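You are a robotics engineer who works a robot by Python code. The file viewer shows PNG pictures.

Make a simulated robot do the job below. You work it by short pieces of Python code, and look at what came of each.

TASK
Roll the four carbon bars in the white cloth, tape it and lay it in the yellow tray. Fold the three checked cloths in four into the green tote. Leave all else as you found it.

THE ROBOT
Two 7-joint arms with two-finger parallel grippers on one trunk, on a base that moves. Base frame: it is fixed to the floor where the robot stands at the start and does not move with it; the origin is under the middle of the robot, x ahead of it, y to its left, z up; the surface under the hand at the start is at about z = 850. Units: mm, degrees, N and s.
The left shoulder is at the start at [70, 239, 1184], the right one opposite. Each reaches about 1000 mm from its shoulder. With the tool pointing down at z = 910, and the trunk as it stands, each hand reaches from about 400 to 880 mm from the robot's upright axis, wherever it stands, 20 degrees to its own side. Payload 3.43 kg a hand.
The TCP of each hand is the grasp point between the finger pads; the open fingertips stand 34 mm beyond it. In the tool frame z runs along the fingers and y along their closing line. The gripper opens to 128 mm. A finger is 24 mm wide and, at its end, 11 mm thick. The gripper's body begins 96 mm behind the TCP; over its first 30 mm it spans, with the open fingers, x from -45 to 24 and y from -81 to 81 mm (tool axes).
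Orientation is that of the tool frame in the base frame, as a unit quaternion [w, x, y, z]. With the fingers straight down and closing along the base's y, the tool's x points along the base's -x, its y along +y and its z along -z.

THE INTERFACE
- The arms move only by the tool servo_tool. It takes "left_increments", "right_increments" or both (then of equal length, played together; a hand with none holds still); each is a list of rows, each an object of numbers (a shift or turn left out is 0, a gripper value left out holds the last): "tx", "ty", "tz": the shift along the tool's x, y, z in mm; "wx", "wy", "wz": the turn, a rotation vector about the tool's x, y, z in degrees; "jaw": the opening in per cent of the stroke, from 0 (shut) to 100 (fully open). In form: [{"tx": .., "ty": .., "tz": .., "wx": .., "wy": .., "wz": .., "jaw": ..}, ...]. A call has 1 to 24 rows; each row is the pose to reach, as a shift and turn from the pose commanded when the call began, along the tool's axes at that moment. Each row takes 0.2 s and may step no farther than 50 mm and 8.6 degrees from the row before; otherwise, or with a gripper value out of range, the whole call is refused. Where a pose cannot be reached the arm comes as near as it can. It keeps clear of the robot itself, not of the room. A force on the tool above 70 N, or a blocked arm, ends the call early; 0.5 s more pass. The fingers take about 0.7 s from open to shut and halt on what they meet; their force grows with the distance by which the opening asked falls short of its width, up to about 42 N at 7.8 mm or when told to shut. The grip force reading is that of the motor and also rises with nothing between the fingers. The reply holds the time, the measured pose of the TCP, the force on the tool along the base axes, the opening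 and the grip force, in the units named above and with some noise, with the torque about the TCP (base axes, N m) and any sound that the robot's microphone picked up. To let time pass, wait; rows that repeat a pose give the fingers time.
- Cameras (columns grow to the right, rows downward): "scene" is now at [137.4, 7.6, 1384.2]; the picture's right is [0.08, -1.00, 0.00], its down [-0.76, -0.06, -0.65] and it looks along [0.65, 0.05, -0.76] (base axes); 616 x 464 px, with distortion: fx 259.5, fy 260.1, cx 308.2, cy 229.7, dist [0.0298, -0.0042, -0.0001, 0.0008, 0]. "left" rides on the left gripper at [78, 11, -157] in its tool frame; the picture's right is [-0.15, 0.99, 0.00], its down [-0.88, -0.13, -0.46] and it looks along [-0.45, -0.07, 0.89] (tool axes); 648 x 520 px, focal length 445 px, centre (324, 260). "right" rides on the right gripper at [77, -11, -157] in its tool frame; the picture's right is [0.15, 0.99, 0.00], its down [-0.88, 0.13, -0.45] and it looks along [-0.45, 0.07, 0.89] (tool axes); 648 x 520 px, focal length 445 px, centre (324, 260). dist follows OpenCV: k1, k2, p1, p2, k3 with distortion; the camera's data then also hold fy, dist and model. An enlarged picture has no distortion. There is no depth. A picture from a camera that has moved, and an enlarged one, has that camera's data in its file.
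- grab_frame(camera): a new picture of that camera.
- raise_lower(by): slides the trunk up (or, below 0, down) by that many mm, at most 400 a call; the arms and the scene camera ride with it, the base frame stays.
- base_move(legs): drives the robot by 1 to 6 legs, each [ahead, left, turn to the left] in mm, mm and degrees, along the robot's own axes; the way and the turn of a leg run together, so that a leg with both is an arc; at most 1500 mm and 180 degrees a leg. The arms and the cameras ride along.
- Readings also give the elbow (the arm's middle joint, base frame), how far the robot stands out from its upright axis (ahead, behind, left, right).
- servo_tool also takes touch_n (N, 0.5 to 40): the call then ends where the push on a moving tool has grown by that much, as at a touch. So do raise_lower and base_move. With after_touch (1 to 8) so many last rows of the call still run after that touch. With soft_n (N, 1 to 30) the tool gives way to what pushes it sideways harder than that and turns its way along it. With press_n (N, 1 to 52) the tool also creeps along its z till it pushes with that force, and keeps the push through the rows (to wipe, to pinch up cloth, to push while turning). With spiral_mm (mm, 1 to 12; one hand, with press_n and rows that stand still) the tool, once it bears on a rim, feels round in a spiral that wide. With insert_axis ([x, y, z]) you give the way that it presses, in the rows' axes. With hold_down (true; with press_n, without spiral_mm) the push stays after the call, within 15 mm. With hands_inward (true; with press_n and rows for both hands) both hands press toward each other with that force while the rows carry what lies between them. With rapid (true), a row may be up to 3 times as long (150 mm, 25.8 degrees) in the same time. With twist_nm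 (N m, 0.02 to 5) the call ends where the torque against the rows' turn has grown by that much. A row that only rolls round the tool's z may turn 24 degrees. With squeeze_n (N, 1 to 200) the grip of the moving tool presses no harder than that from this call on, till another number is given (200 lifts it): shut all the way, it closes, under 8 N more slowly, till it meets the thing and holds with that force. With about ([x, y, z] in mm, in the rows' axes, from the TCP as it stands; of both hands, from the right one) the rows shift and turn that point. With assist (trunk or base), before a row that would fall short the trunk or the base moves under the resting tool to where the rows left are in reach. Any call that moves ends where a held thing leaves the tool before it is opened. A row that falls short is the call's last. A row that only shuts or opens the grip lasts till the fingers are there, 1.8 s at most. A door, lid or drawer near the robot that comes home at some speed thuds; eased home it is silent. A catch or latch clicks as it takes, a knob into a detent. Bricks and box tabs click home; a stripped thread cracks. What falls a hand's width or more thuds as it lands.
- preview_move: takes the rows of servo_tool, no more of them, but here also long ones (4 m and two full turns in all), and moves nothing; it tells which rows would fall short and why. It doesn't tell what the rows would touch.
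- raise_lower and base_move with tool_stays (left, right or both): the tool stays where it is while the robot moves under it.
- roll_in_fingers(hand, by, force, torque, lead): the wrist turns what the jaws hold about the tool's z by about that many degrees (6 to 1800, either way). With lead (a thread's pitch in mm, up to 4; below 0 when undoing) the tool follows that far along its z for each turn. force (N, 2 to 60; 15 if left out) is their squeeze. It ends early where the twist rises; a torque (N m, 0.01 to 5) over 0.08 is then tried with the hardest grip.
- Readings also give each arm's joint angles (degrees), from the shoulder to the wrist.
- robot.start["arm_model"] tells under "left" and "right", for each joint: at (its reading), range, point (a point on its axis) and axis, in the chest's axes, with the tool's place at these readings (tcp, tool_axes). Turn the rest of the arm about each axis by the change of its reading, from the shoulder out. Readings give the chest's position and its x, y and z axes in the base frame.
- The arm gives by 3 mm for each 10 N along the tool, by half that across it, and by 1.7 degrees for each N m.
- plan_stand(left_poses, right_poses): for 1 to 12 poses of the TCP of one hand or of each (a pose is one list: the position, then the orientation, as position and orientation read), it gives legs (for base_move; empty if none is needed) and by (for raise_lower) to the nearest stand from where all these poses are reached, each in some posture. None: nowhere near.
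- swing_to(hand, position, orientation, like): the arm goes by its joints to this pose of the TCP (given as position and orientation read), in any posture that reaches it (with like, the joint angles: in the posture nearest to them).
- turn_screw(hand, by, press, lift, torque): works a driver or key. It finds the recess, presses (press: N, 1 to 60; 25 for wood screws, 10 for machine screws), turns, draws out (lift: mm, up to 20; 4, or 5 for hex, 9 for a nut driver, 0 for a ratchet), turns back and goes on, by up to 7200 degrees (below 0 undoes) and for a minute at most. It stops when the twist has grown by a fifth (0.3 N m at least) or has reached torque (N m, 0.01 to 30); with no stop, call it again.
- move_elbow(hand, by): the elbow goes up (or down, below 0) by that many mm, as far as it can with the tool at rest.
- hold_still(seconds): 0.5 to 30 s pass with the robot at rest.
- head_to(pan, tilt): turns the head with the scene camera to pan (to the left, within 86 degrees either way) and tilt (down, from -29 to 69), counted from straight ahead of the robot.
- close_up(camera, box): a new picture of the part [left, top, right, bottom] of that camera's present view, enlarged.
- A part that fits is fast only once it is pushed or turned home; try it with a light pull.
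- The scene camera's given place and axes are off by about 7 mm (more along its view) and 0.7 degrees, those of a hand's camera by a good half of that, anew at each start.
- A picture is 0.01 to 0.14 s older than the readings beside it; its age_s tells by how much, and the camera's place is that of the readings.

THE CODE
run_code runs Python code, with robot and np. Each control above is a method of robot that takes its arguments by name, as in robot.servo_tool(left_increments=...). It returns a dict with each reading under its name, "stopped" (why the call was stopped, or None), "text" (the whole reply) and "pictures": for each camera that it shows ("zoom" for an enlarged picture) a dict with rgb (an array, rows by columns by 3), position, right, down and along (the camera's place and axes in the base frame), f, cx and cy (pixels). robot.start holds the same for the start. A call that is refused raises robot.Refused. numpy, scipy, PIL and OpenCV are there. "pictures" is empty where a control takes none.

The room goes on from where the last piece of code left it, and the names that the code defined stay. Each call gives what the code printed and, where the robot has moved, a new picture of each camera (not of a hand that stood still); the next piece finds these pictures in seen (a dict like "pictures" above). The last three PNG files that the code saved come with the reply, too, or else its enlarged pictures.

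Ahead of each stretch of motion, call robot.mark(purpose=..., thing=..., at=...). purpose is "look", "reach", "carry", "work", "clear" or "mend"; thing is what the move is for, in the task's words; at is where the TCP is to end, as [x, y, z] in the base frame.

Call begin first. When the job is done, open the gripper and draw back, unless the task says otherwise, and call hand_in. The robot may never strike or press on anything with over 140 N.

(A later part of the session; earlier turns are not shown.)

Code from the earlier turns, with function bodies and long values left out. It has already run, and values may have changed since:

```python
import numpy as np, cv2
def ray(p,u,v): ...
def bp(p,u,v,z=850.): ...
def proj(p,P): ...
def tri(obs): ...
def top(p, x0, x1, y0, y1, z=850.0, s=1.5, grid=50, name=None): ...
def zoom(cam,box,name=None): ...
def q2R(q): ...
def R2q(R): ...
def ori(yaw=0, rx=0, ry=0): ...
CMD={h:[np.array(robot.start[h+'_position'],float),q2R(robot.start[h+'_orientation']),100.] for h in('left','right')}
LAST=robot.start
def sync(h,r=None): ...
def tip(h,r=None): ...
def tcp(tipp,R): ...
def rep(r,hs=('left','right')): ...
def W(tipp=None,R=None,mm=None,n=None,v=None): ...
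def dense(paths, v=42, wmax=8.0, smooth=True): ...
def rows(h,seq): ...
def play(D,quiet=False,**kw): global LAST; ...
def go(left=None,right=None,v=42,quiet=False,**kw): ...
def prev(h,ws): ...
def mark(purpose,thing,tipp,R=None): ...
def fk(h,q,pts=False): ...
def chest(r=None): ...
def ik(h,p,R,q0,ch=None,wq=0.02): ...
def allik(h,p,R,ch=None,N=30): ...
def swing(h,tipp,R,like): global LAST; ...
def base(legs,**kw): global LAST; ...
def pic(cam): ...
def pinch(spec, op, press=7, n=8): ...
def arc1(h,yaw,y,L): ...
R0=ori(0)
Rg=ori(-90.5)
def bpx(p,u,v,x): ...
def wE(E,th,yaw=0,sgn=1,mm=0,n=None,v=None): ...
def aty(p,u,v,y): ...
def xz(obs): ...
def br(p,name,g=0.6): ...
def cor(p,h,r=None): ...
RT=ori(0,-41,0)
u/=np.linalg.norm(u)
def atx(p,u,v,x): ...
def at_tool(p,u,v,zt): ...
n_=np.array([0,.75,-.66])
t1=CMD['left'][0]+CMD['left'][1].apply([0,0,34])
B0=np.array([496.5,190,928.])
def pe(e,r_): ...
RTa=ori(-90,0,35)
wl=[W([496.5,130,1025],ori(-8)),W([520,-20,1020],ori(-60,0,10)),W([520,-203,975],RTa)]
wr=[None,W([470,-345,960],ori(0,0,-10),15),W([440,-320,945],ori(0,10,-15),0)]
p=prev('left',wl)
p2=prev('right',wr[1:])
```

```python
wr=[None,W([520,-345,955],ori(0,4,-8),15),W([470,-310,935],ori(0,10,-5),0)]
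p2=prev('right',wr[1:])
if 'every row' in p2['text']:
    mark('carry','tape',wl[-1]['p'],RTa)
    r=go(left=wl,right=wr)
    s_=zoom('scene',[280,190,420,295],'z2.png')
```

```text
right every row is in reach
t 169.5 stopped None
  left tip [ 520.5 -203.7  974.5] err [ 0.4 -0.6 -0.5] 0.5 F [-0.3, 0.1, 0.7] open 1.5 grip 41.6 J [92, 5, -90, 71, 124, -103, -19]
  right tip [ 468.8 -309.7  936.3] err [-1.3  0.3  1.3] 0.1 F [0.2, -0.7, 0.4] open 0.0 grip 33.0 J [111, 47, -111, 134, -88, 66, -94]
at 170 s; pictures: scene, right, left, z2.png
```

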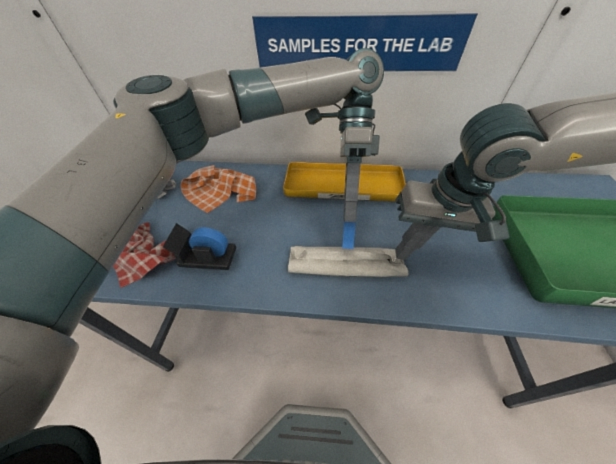

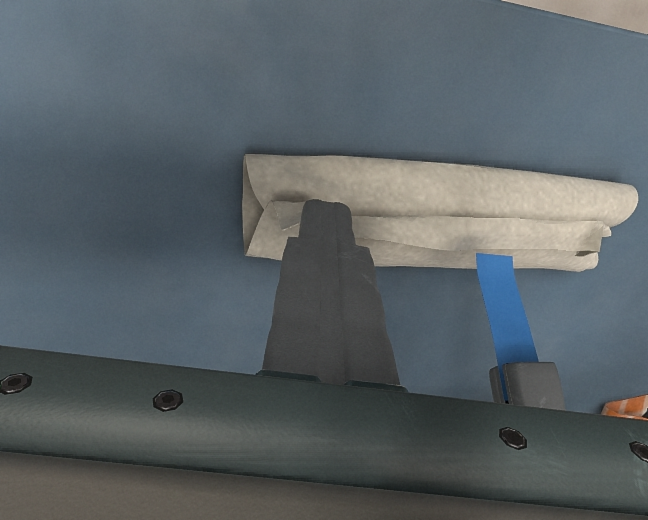

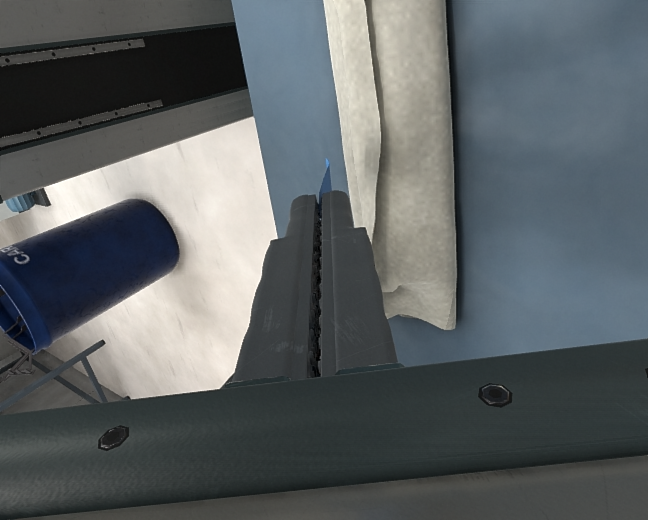

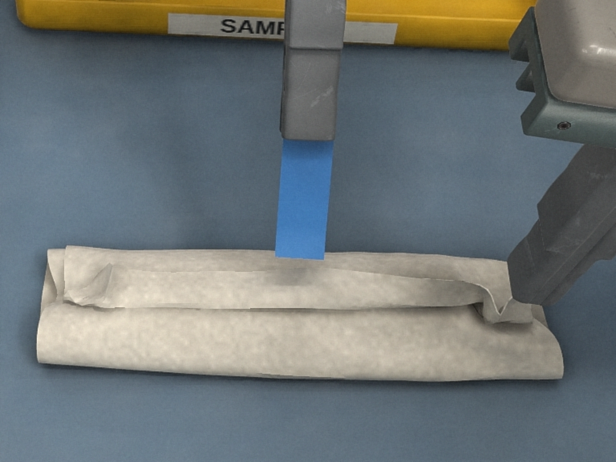

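```python
a=cor(zoom('left',[290,0,490,220],'z1.png'),'left');b=cor(zoom('right',[420,140,600,310],'z2.png'),'right')
Lc,Rc=cor(seen['left'],'left'),cor(seen['right'],'right')
print('tape tip L corner',tri([(Lc,327,159),(Rc,513,256)]), 'R corner',tri([(Rc,476,254),(s_,324,259)]))
```

```text
tape tip L corner (array([ 488.6, -192.7,  921.4]), [0.2, 0.2]) R corner (array([ 488.4, -215.5,  919.5]), [1.0, 1.0])
at 170 s; pictures: z1.png, z2.png
```

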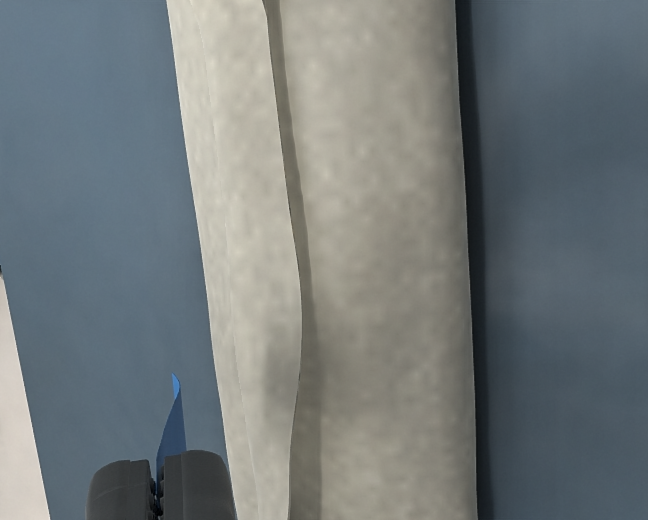

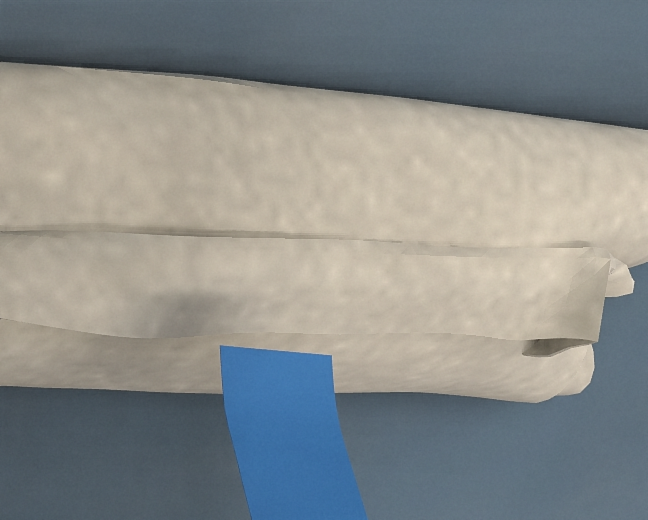

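```python
for nm,u1,v1 in [('free edge',(301,330),(190,336)),('hem fold',(234,340),(190,235)),('near sil',(211,330),(190,76)),('far sil',(472,360),(190,390))]:
    print(nm,xz([(a,*u1),(b,*v1)]))
print('near side by right cam',bp(b,190,76,z=860).round(1),'far side by left cam',bp(a,472,360,z=858).round(1))
print('near top by left cam',[bp(a,211,330,z=zz).round(1) for zz in(870,875,880)])
Rl=q2R(LAST['left_orientation']);print('tape tip in tool',Rl.inv().apply(np.array([488.5,-204,920.5])-tip('left')).round(1))
```

```text
free edge (array([505.5, 888.2]), [-190, -201])
hem fold (array([483.2, 885.3]), [-194, -207])
near sil (array([458.6, 859.4]), [-198, -204])
far sil (array([538.6, 858. ]), [-206, -175])
near side by right cam [ 458.5 -204.5  860. ] far side by left cam [ 538.6 -205.7  858. ]
near top by left cam [array([ 465.8, -195.3,  870. ]), array([ 469.2, -194. ,  875. ]), array([ 472.6, -192.6,  880. ])]
tape tip in tool [-0.1  4.6 62.6]
at 170 s; pictures: none, as the robot has not moved
```

```python
RT5=ori(-90,0,50);RP=ori(0,0,-8)
wl=[W([509,-203,935],RT5),W([505,-203,912],RT5,n=4)]
wr=[W([464,-260,925],RP),W([462,-225,915],RP)]
p=prev('left',wl);p2=prev('right',wr+[W([468,-204,875],RP)])
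if 'every row' in p['text'] and 'every row' in p2['text']:
    mark('work','tape',wl[-1]['p'],RT5)
    r=go(left=wl,right=wr)
    s_=zoom('scene',[300,215,400,290],'z2.png');zoom('left',[230,80,430,260],'z1.png');zoom('right',[280,120,480,290],'z3.png')
```

```text
left every row is in reach
right every row is in reach
t 172.0 stopped None
  left tip [ 505.8 -202.9  911. ] err [ 0.7  0.2 -0.9] 0.5 F [-0.9, 0.0, 1.1] open 1.5 grip 42.0 J [82, 1, -91, 58, 127, -110, -26]
  right tip [ 460.7 -224.7  915.5] err [-1.4  0.3  0.5] 0.2 F [0.2, -0.5, 0.2] open 0.0 grip 32.1 J [109, 25, -111, 132, -94, 72, -73]
at 172 s; pictures: scene, right, left, z2.png, z1.png, z3.png
```

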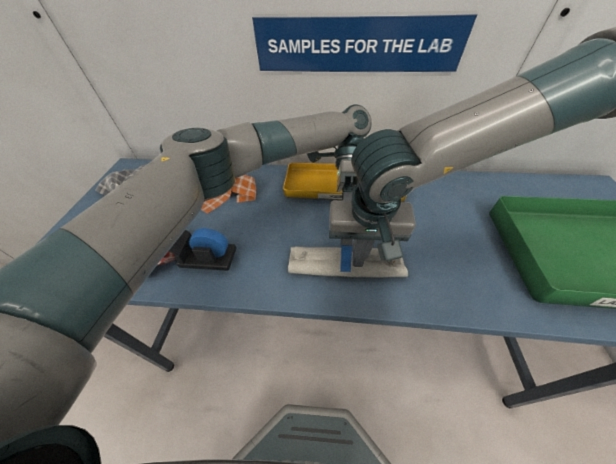

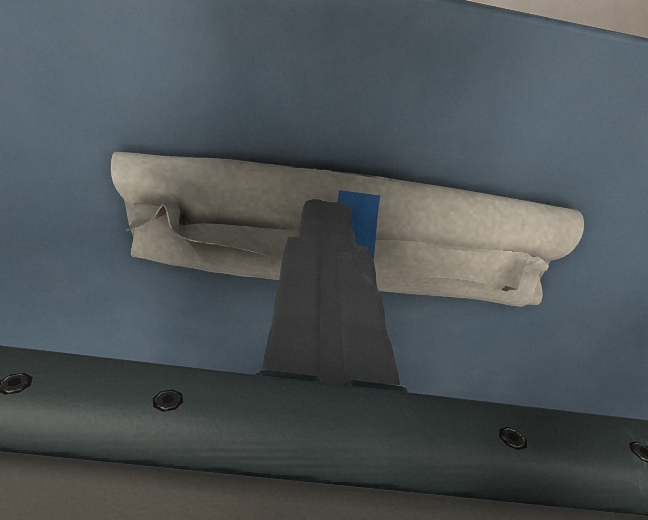

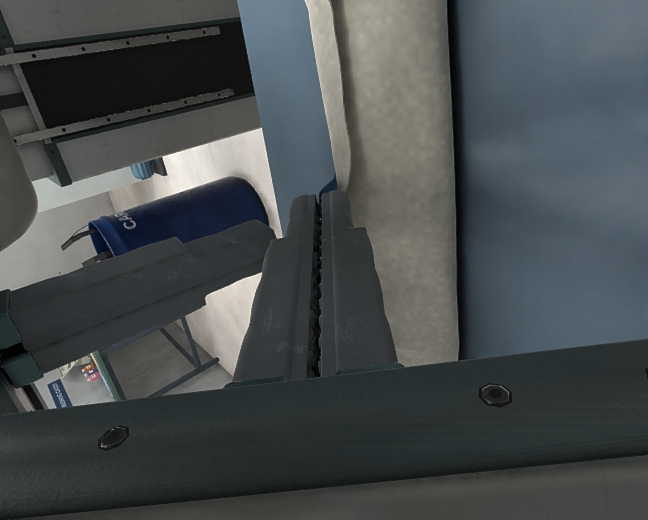

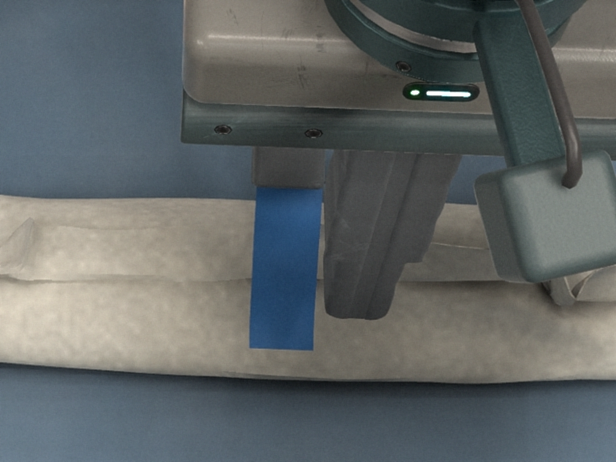

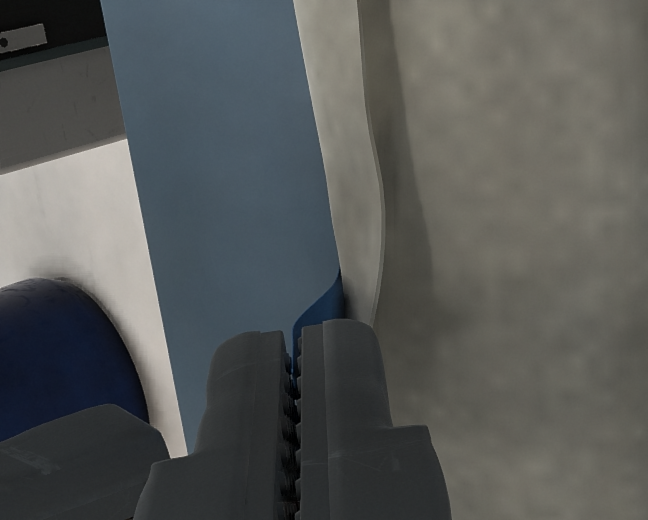

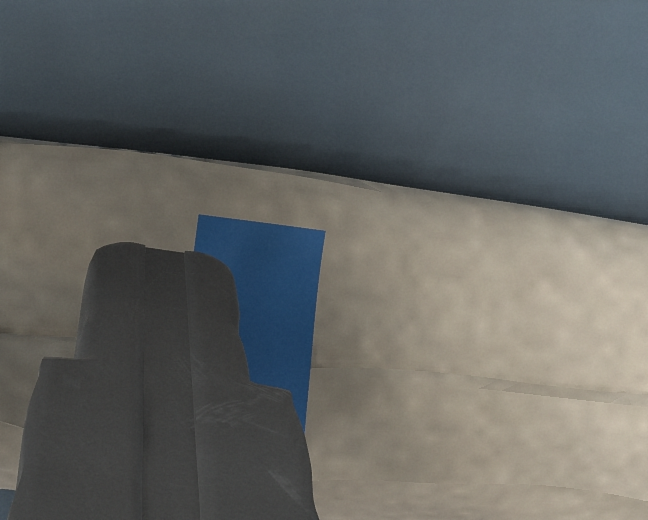

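```python
go(left=[W([514,-203,899],RT5,n=3)],right=[W([468,-203.5,905],RP,n=3)],quiet=True)
r=go(right=[W([473,-203.5,858],RP,n=18)],touch_n=5)
s_=zoom('scene',[300,215,400,290],'z2.png');zoom('left',[230,80,430,260],'z1.png');
```

```text
STOP: stopped in row 16 (right hand): the force on the tool changed by as much as was asked; the commanded pose now lies on the row's line, as far along as the tool got
t 177.1 stopped stopped in row 16 (right hand): the force on the tool changed by as much as was asked; the commanded pose now lies on the row's line, as far along as the tool got
  right tip [ 471.3 -202.7  869.9] err [0. 0. 0.] 0.0 F [-0.3, -1.0, 1.1] open 0.0 grip 32.5 J [104, 21, -113, 128, -100, 70, -72]
at 177 s; pictures: scene, right, left, z2.png, z1.png
```

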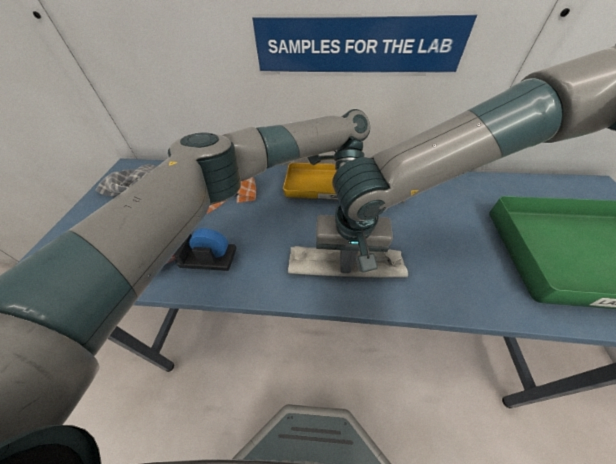

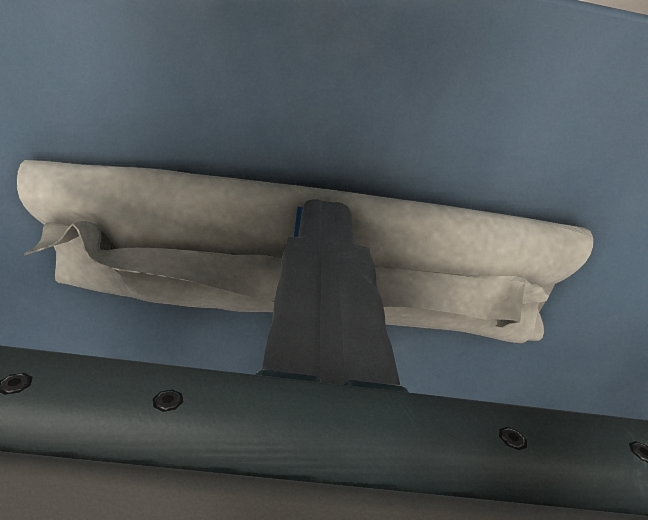

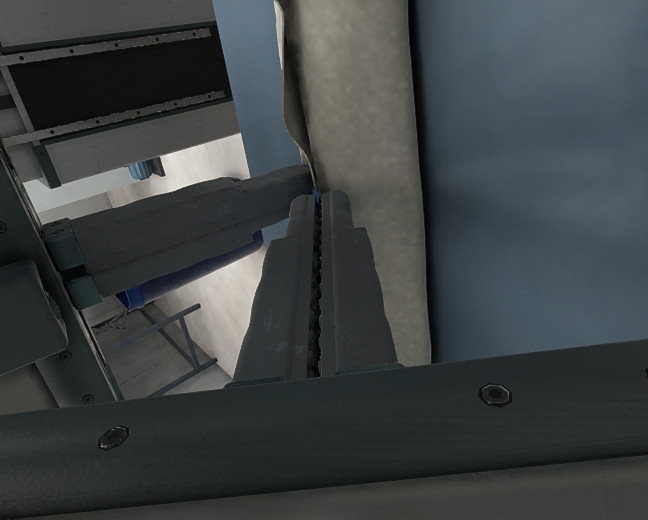

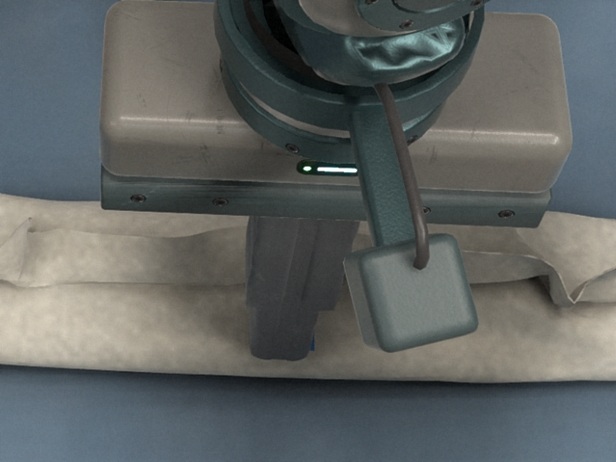

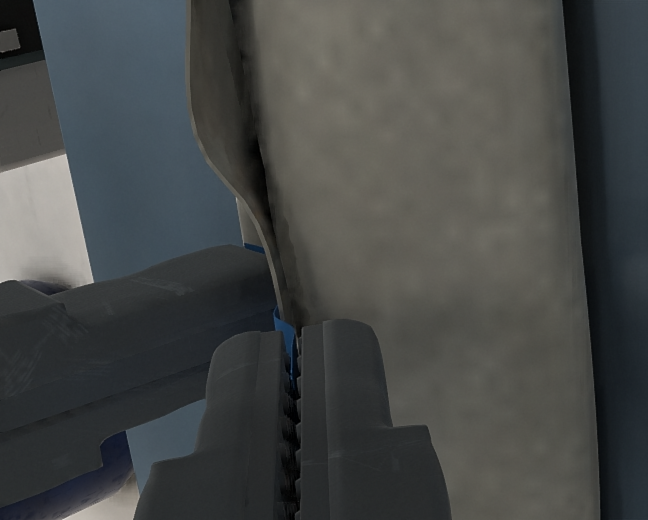

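```python
r=go(right=[W(n=4)],press_n=10,hold_down=True);sync('right')
r=go(left=[W([523,-203,890],RT5,n=4)],touch_n=5)
rep(r)
zoom('left',[230,80,430,260],'z1.png');zoom('right',[230,150,450,340],'z3.png');
```

```text
t 178.0 stopped None
  right tip [ 471.  -203.   869.5] err [-0.4 -0.4 -0.5] 0.2 F [-0.5, -0.1, 9.7] open 0.0 grip 32.7 J [104, 21, -114, 128, -100, 70, -71]
t 179.3 stopped None
  left tip [ 522.4 -202.5  888.9] err [-0.6  0.6 -1.1] 0.4 F [-4.7, 0.2, 0.5] open 1.5 grip 42.1 J [82, -2, -96, 50, 128, -110, -32]
t 179.3 stopped None
  left tip [ 522.4 -202.5  888.9] err [-0.6  0.6 -1.1] 0.4 F [-4.7, 0.2, 0.5] open 1.5 grip 42.1 J [82, -2, -96, 50, 128, -110, -32]
  right tip [ 472.3 -202.9  869.6] err [1.2 0.1 0.1] 0.3 F [1.2, -0.6, 9.4] open 0.0 grip 32.7 J [104, 21, -114, 128, -100, 70, -71]
at 180 s; pictures: scene, left, z1.png, z3.png
```

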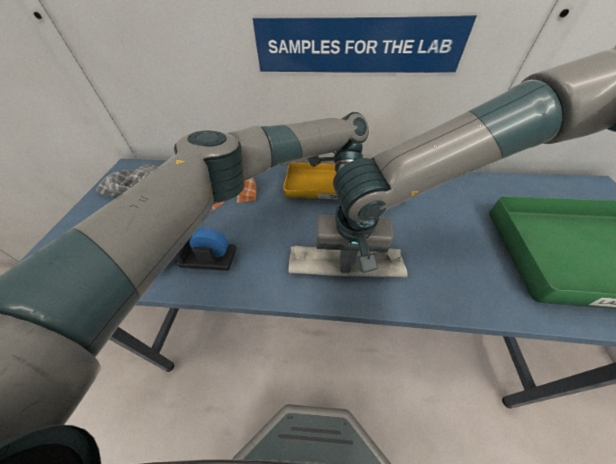

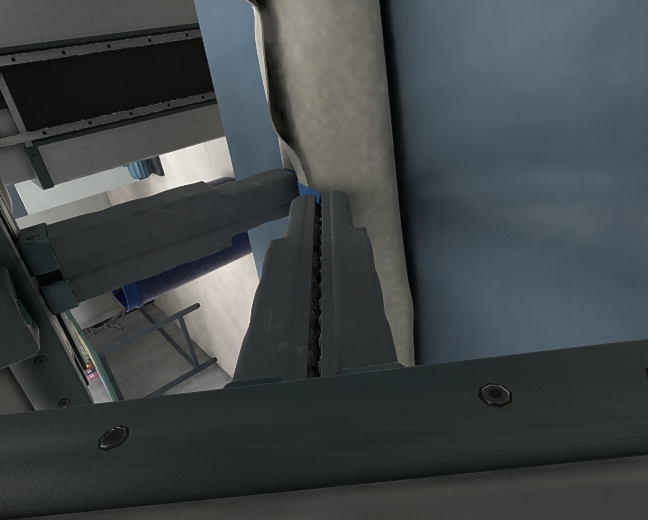

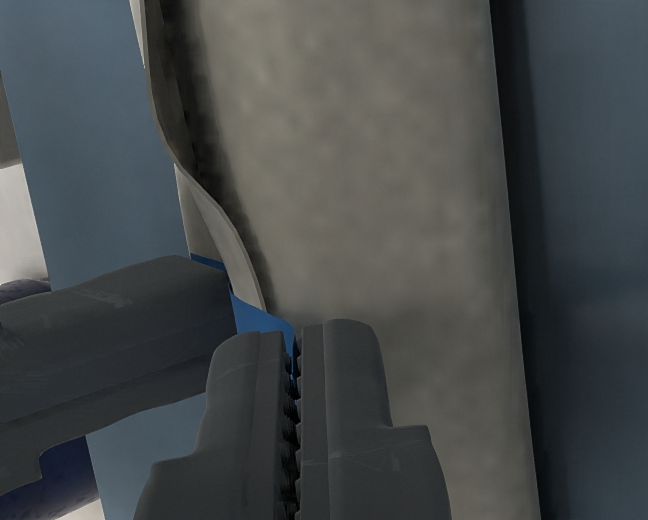

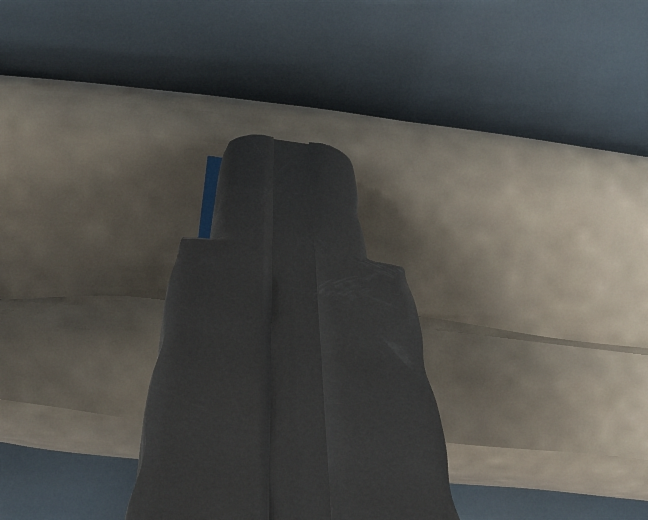

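```python
mark('clear','tape',[590,-120,960],ori(-90,0,25))
r=go(left=[W([521,-203,891],RT5,9,n=2),W(n=1),W([545,-203,909],RT5,12,n=3),W([580,-150,950],ori(-90,0,30),20)])
rep(r,['right'])
zoom('left',[130,130,430,370],'z1.png');zoom('right',[230,150,450,340],'z3.png');
```

```text
t 181.9 stopped None
  left tip [ 579.8 -149.2  950. ] err [-0.5  0.8  0.2] 0.7 F [-0.9, 0.4, 0.4] open 19.6 grip 0.1 J [93, 8, -95, 67, 120, -102, -29]
t 181.9 stopped None
  right tip [ 471.7 -202.9  869.5] err [0.7 0.1 0. ] 0.0 F [-1.2, -1.1, 10.3] open 0.0 grip 32.7 J [104, 21, -114, 128, -100, 70, -72]
at 182 s; pictures: scene, left, z1.png, z3.png
```

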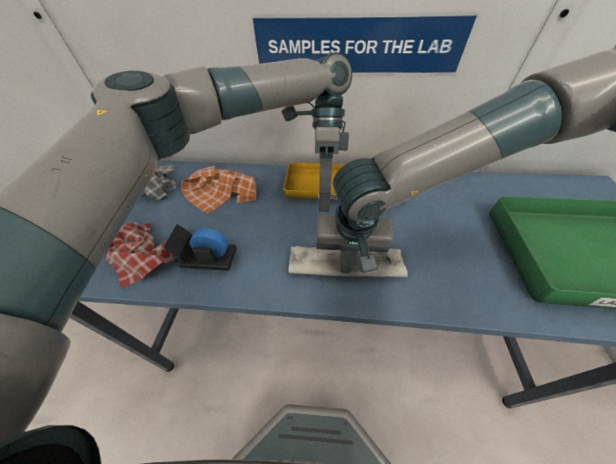

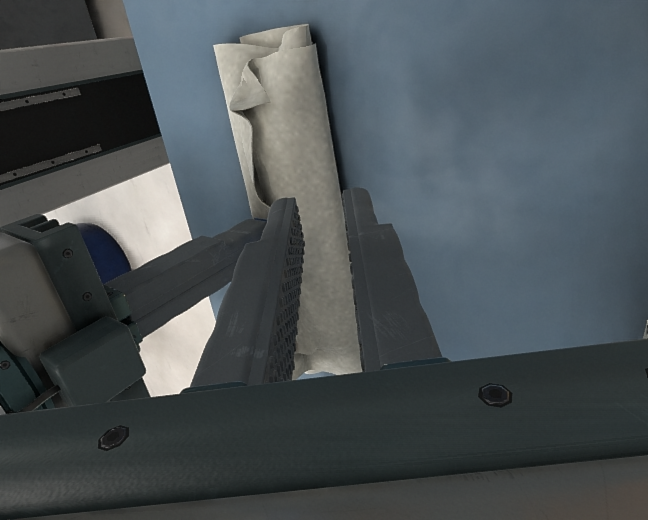

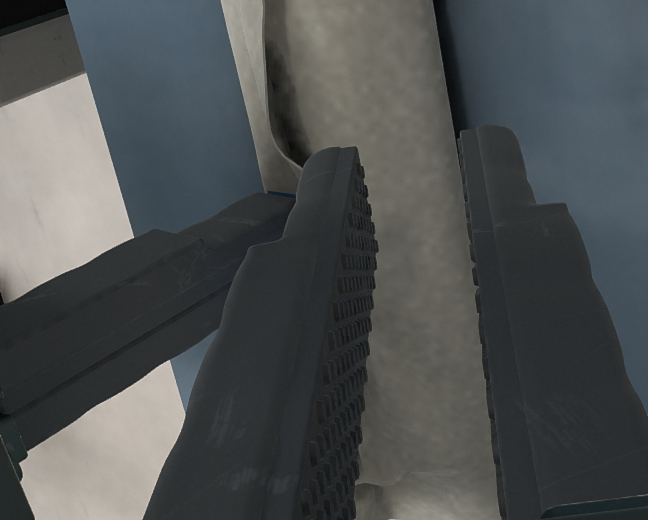

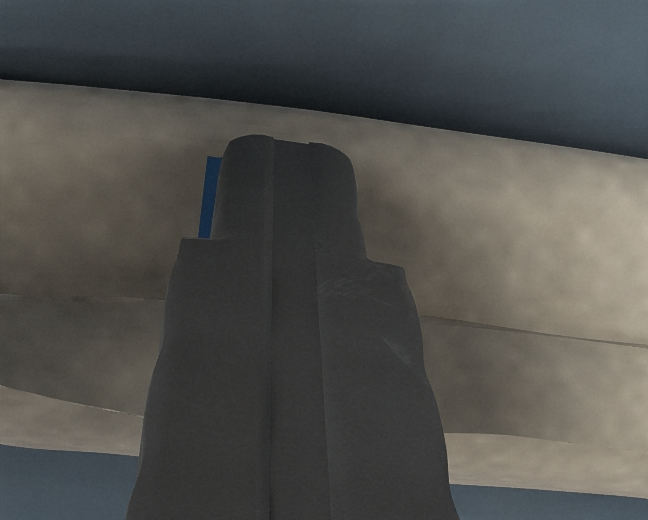

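```python
mark('work','tape',[496,-205,872],R0)
r=go(right=[W([472,-203.5,893],RP,n=2),W([496,-205,900],R0,n=2)],left=[W([570,-100,960],ori(-90,0,20)),W([560,-60,965],ori(-90,0,10))])
zoom('left',[100,180,400,400],'z1.png');zoom('right',[230,110,450,300],'z3.png');zoom('scene',[300,215,400,290],'z2.png');
```

```text
t 183.3 stopped None
  left tip [559.5 -59.  965.4] err [-0.7  1.1  0.4] 0.6 F [-0.2, 0.4, 0.4] open 19.6 grip 0.1 J [99, 26, -96, 100, 107, -90, -17]
  right tip [ 496.2 -204.   896.7] err [ 0.4  1.1 -3.3] 0.4 F [-0.5, -0.1, 0.1] open 0.0 grip 32.5 J [104, 23, -110, 118, -84, 71, -88]
at 183 s; pictures: scene, right, left, z1.png, z3.png, z2.png
```

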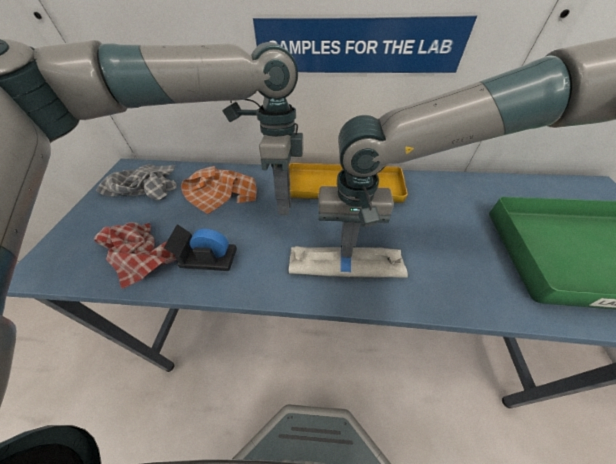

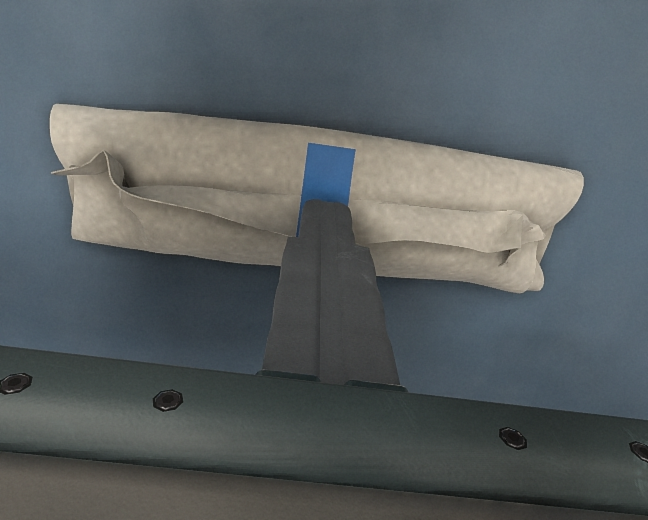

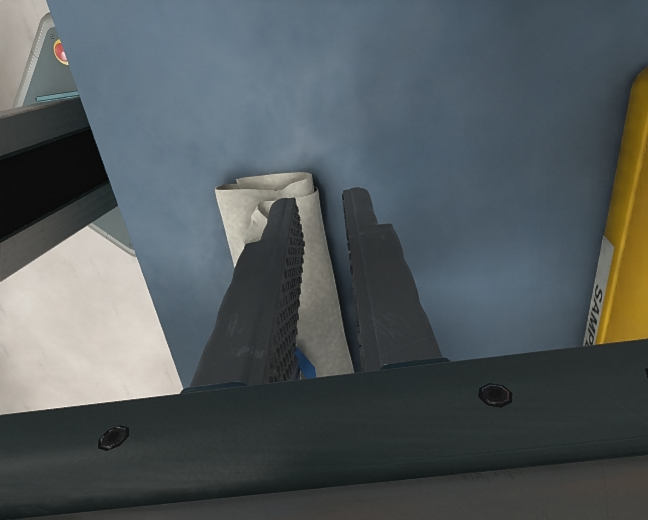

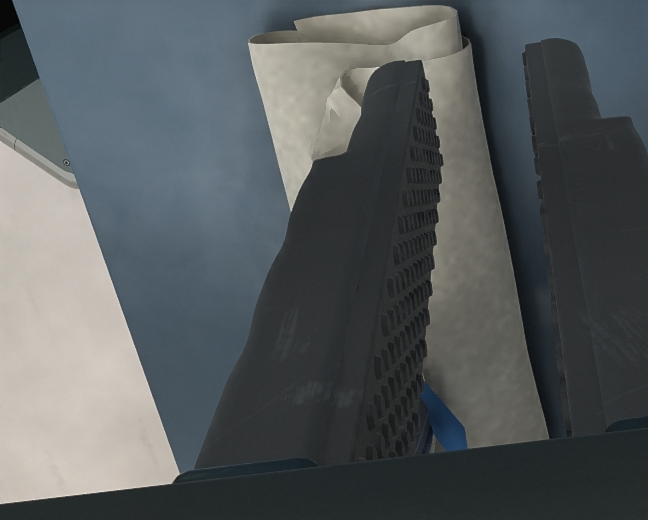

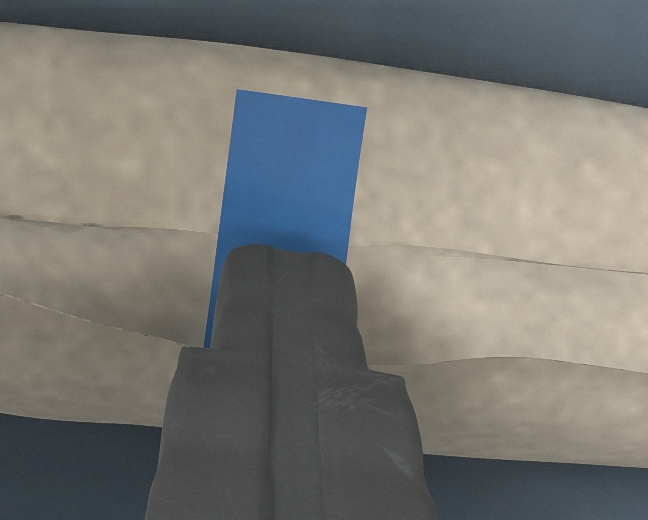

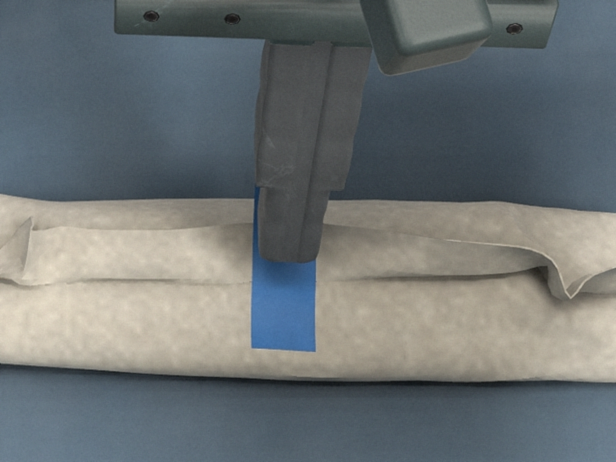

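```python
r=go(right=[W([497,-205,868],R0,n=10)],touch_n=4)
r=go(right=[W(n=5)],press_n=9);sync('right')
t=tip('right')
r=go(right=[W([499,-205,t[2]+18],R0,n=2),W([522,-205,t[2]+24],R0,n=2)])
zoom('right',[230,110,450,300],'z3.png');zoom('scene',[300,215,400,290],'z2.png');
```

```text
STOP: stopped in row 7 (right hand): the force on the tool changed by as much as was asked; the commanded pose now lies on the row's line, as far along as the tool got
t 185.1 stopped stopped in row 7 (right hand): the force on the tool changed by as much as was asked; the commanded pose now lies on the row's line, as far along as the tool got
  right tip [ 497.6 -204.6  882. ] err [0. 0. 0.] 0.0 F [0.0, -0.6, 2.3] open 0.0 grip 33.1 J [103, 22, -111, 118, -86, 71, -88]
t 186.4 stopped None
  right tip [ 497.5 -204.1  881.1] err [-0.2  0.4 -0.9] 0.3 F [-0.4, -1.1, 9.4] open 0.0 grip 32.7 J [103, 22, -111, 118, -87, 71, -87]
t 188.0 stopped None
  right tip [ 521.1 -205.5  902.6] err [-0.8 -0.4 -2.5] 0.2 F [0.3, -1.0, 0.1] open 0.0 grip 32.6 J [104, 23, -109, 114, -84, 73, -92]
at 188 s; pictures: scene, right, z3.png, z2.png
```

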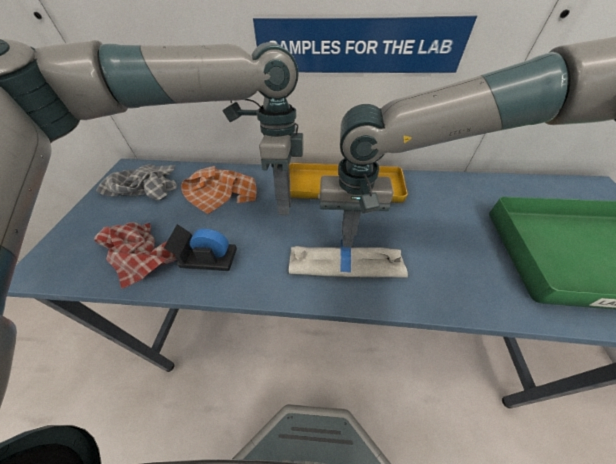

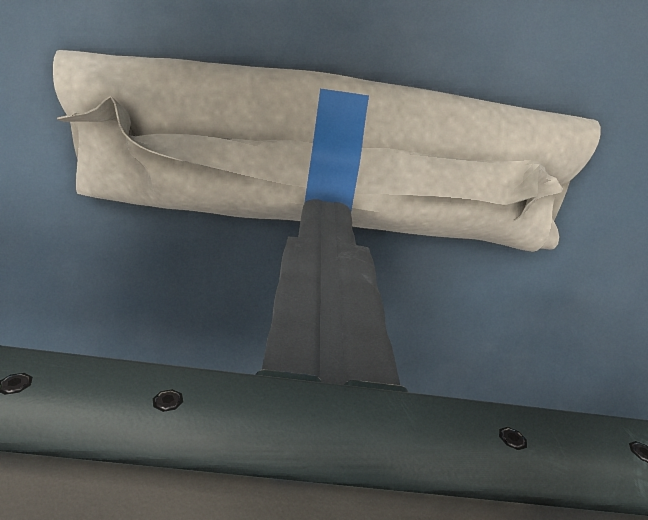

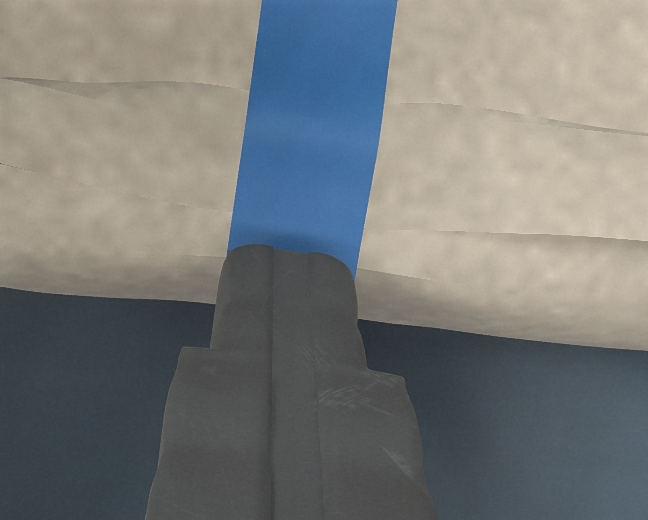

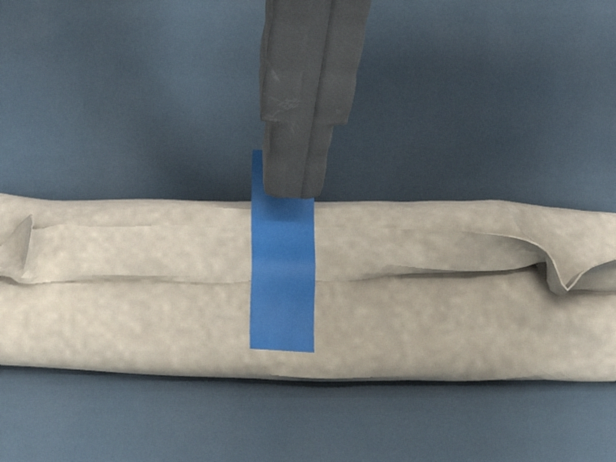

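```python
b=cor(zoom('right',[230,110,450,300]),'right')
print('top bar far edge',bp(b,[200,380],[255,272],z=880).round(1),'far sil',bp(b,[200,380],[301,322],z=868).round(1))
xe=bp(b,380,272,z=880)[0]
xp=float(np.clip(xe+15,522,534));print(xp)
r=go(right=[W([xp,-204.5,895],R0,n=1),W([xp,-204.5,862],R0,n=12)],touch_n=4)
if tip('right')[2]>861:
    r=go(right=[W(n=4)],press_n=7);sync('right')
t=tip('right')
mark('reach','white cloth',[498,-203,853],Rg)
r=go(right=[W([xp+3,-204.5,t[2]+25],R0,n=2),W([505,-203,930],ori(-90),100)],left=[None,W([560,40,975],ori(-70))])
zoom('right',[180,50,480,290],'z3.png');zoom('scene',[300,215,400,290],'z2.png');
```

```text
top bar far edge [[ 520.4 -220.4  880. ]
 [ 518.8 -186.8  880. ]] far sil [[ 534.4 -219.5  868. ]
 [ 533.6 -183.2  868. ]]
533.7900513365626
STOP: stopped in row 11 (right hand): the force on the tool changed by as much as was asked; the commanded pose now lies on the row's line, as far along as the tool got
t 191.2 stopped stopped in row 11 (right hand): the force on the tool changed by as much as was asked; the commanded pose now lies on the row's line, as far along as the tool got
  right tip [ 533.4 -205.   871.5] err [0. 0. 0.] 0.0 F [-0.8, -0.7, 2.1] open 0.0 grip 32.7 J [101, 22, -111, 112, -86, 71, -93]
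t 192.2 stopped None
  right tip [ 533.5 -204.8  870.9] err [ 0.   0.2 -0.6] 0.1 F [-0.8, -0.8, 7.0] open 0.0 grip 32.3 J [101, 22, -111, 111, -86, 71, -93]
t 196.5 stopped None
  left tip [558.6  39.9 975.1] err [-1.5 -0.1  0.1] 0.6 F [0.2, 0.9, 0.2] open 19.6 grip 0.0 J [103, 41, -98, 113, 99, -87, 1]
  right tip [ 504.1 -203.8  928. ] err [-0.7 -0.7 -2. ] 0.4 F [-0.1, -0.3, -0.6] open 100.3 grip 0.0 J [110, 22, -112, 117, -79, 69, -1]
at 196 s; pictures: scene, right, left, z3.png, z2.png
```

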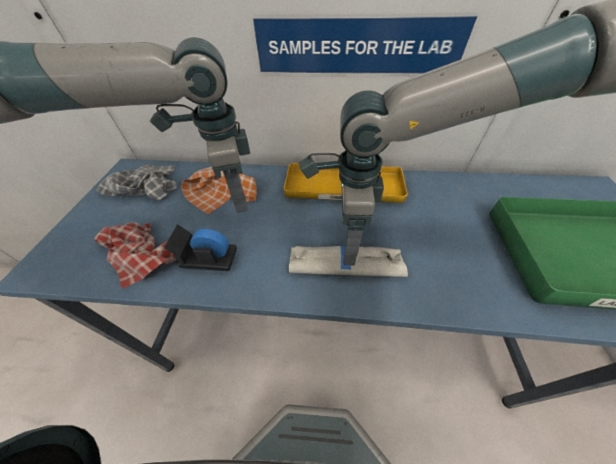

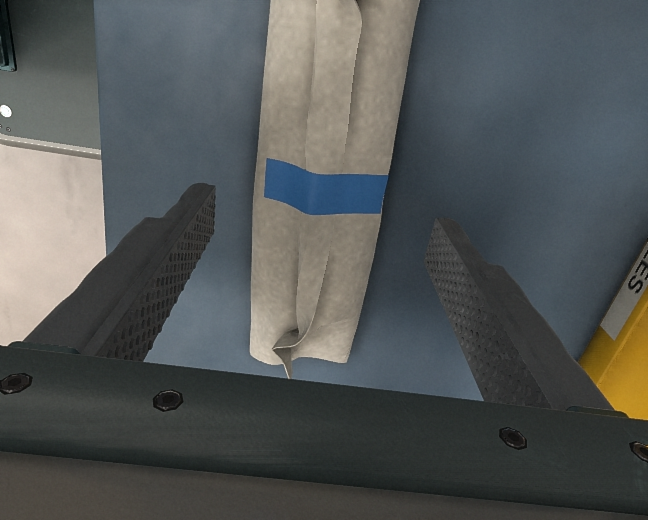

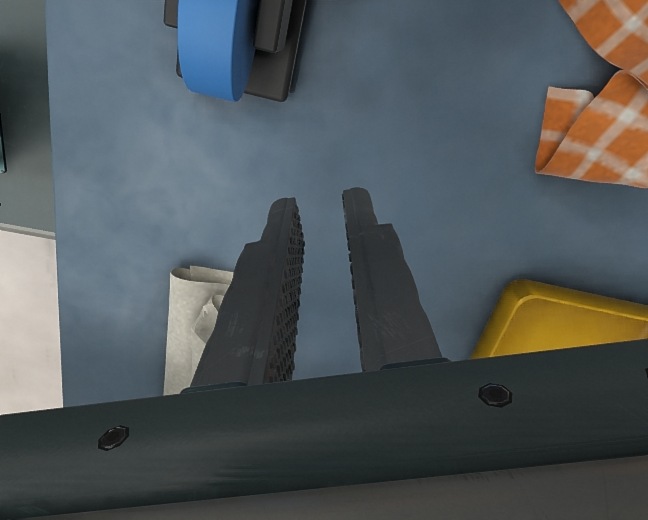

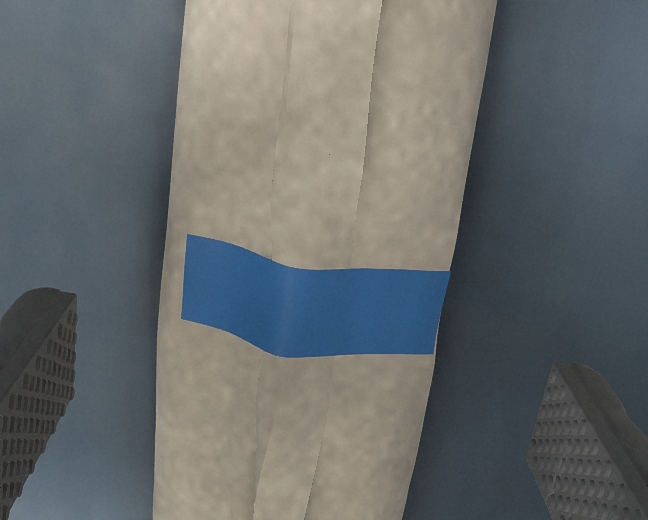

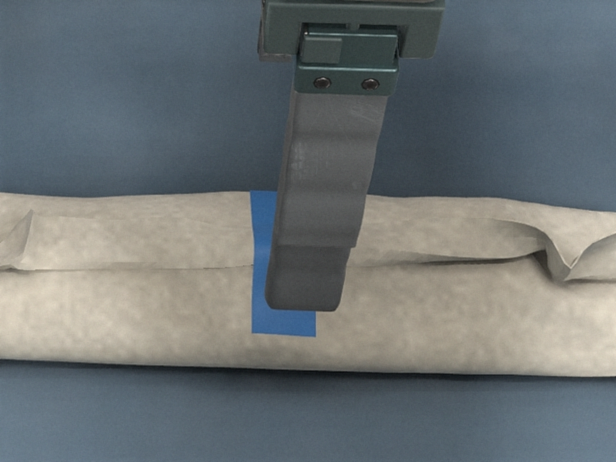

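```python
Rc=cor(seen['right'],'right')
c=bp(Rc,[254,387,266,411],[170,178,40,40],z=860);print(c.round(1))
print('ends',bp(Rc,[251,347],[355,362],z=853).round(1))
s_=zoom('scene',[275,150,420,215],'z2.png')
xc=(c[0][0]+c[1][0])/2;print(xc)
prev('right',[W([790,-205,930],Rg),W([790,-205,856],Rg)])
Rg=ori(-89.5)
go(right=[W([xc,-203,875],Rg,96,v=30),W([xc,-203,861],Rg,v=10)],quiet=True)
r=go(right=[W([xc,-203,853.5],Rg,n=4)],touch_n=4)
r=go(right=[W(mm=72,n=3),W(mm=60,n=3),W(mm=0),W(n=4)],squeeze_n=18)
zoom('scene',[280,215,420,300],'z3.png');
```

```text
[[ 463.1 -203.   860. ]
 [ 542.2 -195.7  860. ]
 [ 463.8 -132.8  860. ]
 [ 538.7 -121.4  860. ]]
ends [[ 471.4 -348.1  853. ]
 [ 544.4 -343.5  853. ]]
502.6723730981398
right every row is in reach
t 198.9 stopped None
  right tip [ 501.8 -203.5  851.2] err [-0.9 -0.3 -2.3] 0.4 F [-0.2, -0.8, 0.7] open 97.3 grip 0.2 J [104, 20, -117, 116, -88, 65, 2]
t 202.6 stopped None
  right tip [ 502.2 -203.8  851.4] err [-0.5 -0.6 -2.1] 0.4 F [0.3, -0.6, 3.6] open 48.5 grip 16.3 J [104, 20, -117, 116, -88, 65, 2]
at 203 s; pictures: scene, right, z2.png, z3.png
```

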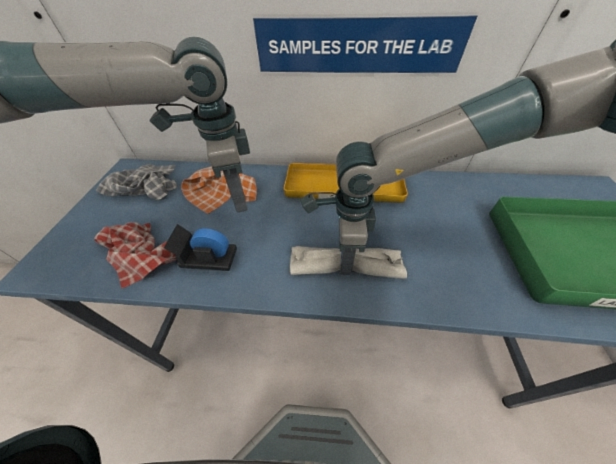

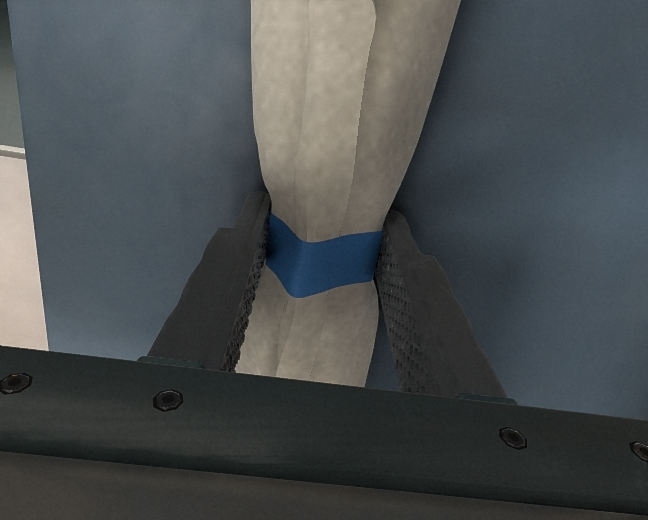

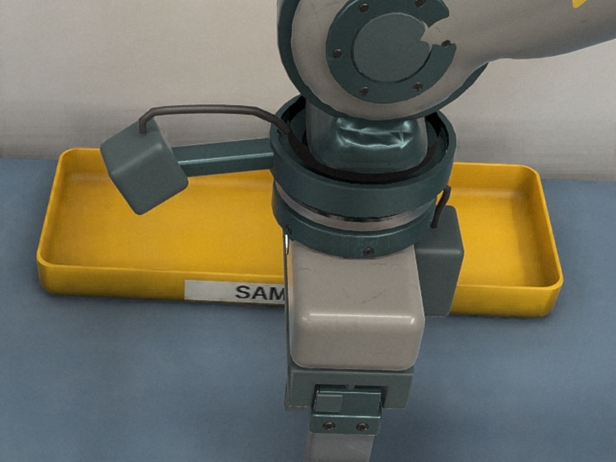

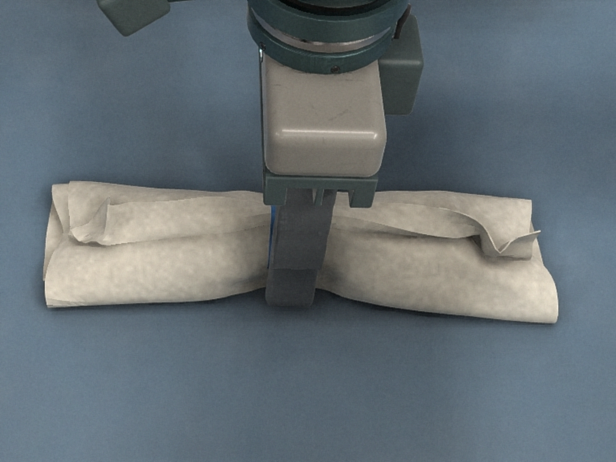

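```python
print('base',bp(s_,[45,550],[295,317],z=850).round(1))
for zz in(875,880): print(zz,bp(s_,[37,563,62,538],[262,285,149,166],z=zz).round(0).tolist())
mark('carry','white cloth',[790,-203,856],Rg)
r=go(right=[W([502,-203.5,868],Rg,n=4),W([510,-203.5,900],Rg,n=3)])
print(r['right_ft_torque'])
if r['right_opening']>30 and r['right_ft_force'][2]<-1.6:
    r=go(right=[W([600,-202,925],Rg,v=30),W([786,-200,925],Rg,v=32)])
    zoom('scene',[275,130,420,225],'z3.png')
```

```text
base [[ 717.6  -28.9  850. ]
 [ 722.5 -381.5  850. ]]
875 [[724.0, -24.0, 875.0], [728.0, -384.0, 875.0], [855.0, -25.0, 875.0], [862.0, -388.0, 875.0]]
880 [[718.0, -25.0, 880.0], [722.0, -382.0, 880.0], [848.0, -26.0, 880.0], [855.0, -385.0, 880.0]]
t 204.6 stopped None
  right tip [ 509.3 -204.3  897.6] err [-0.7 -0.6 -2.4] 0.5 F [-0.2, 0.7, -2.4] open 45.9 grip 15.9 J [108, 21, -114, 116, -82, 68, -1]
[-0.14, -0.05, 0.03]
t 207.3 stopped None
  right tip [ 785.8 -199.5  922.4] err [-0.2  0.7 -2.6] 0.5 F [-0.2, -0.6, -2.8] open 45.9 grip 15.5 J [98, 4, -110, 47, -71, 82, -51]
at 208 s; pictures: scene, right, z3.png
```

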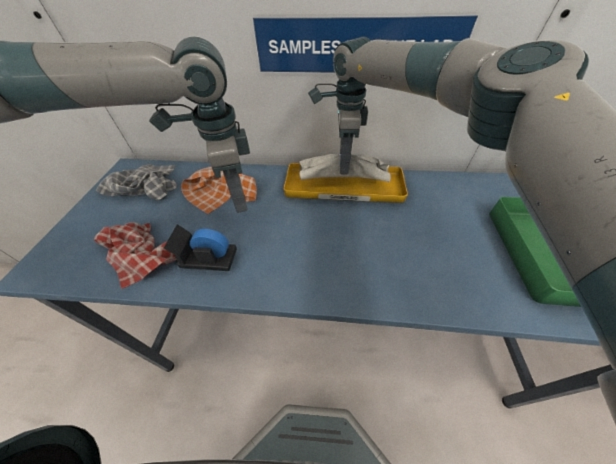

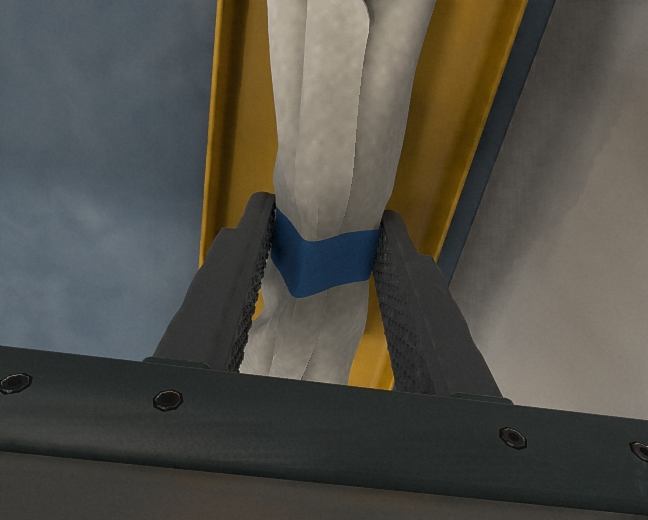

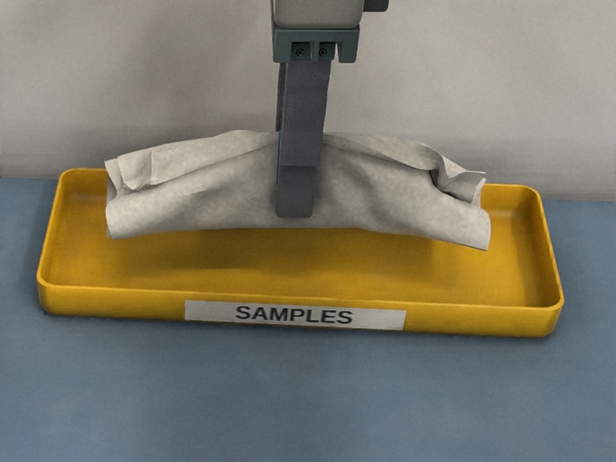

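```python
Rc=cor(seen['right'],'right');c=bp(Rc,[206,476],[150,150],z=878);print(c.round(1));xc=c[:,0].mean()
go(right=[W([xc,-201,885],Rg,v=20)],quiet=True)
r=go(right=[W([xc,-201,856],Rg,n=14)],touch_n=4)
zoom('scene',[275,140,420,225],'z3.png');
```

```text
[[ 721.7 -186.   878. ]
 [ 862.6 -162.9  878. ]]
STOP: stopped in row 8 (right hand): the force on the tool changed by as much as was asked; the commanded pose now lies on the row's line, as far along as the tool got
t 211.9 stopped stopped in row 8 (right hand): the force on the tool changed by as much as was asked; the commanded pose now lies on the row's line, as far along as the tool got
  right tip [ 792.6 -201.   872.7] err [0. 0. 0.] 0.0 F [0.1, -0.1, -0.1] open 45.9 grip 15.1 J [94, 3, -110, 43, -73, 79, -53]
at 212 s; pictures: scene, right, z3.png
```

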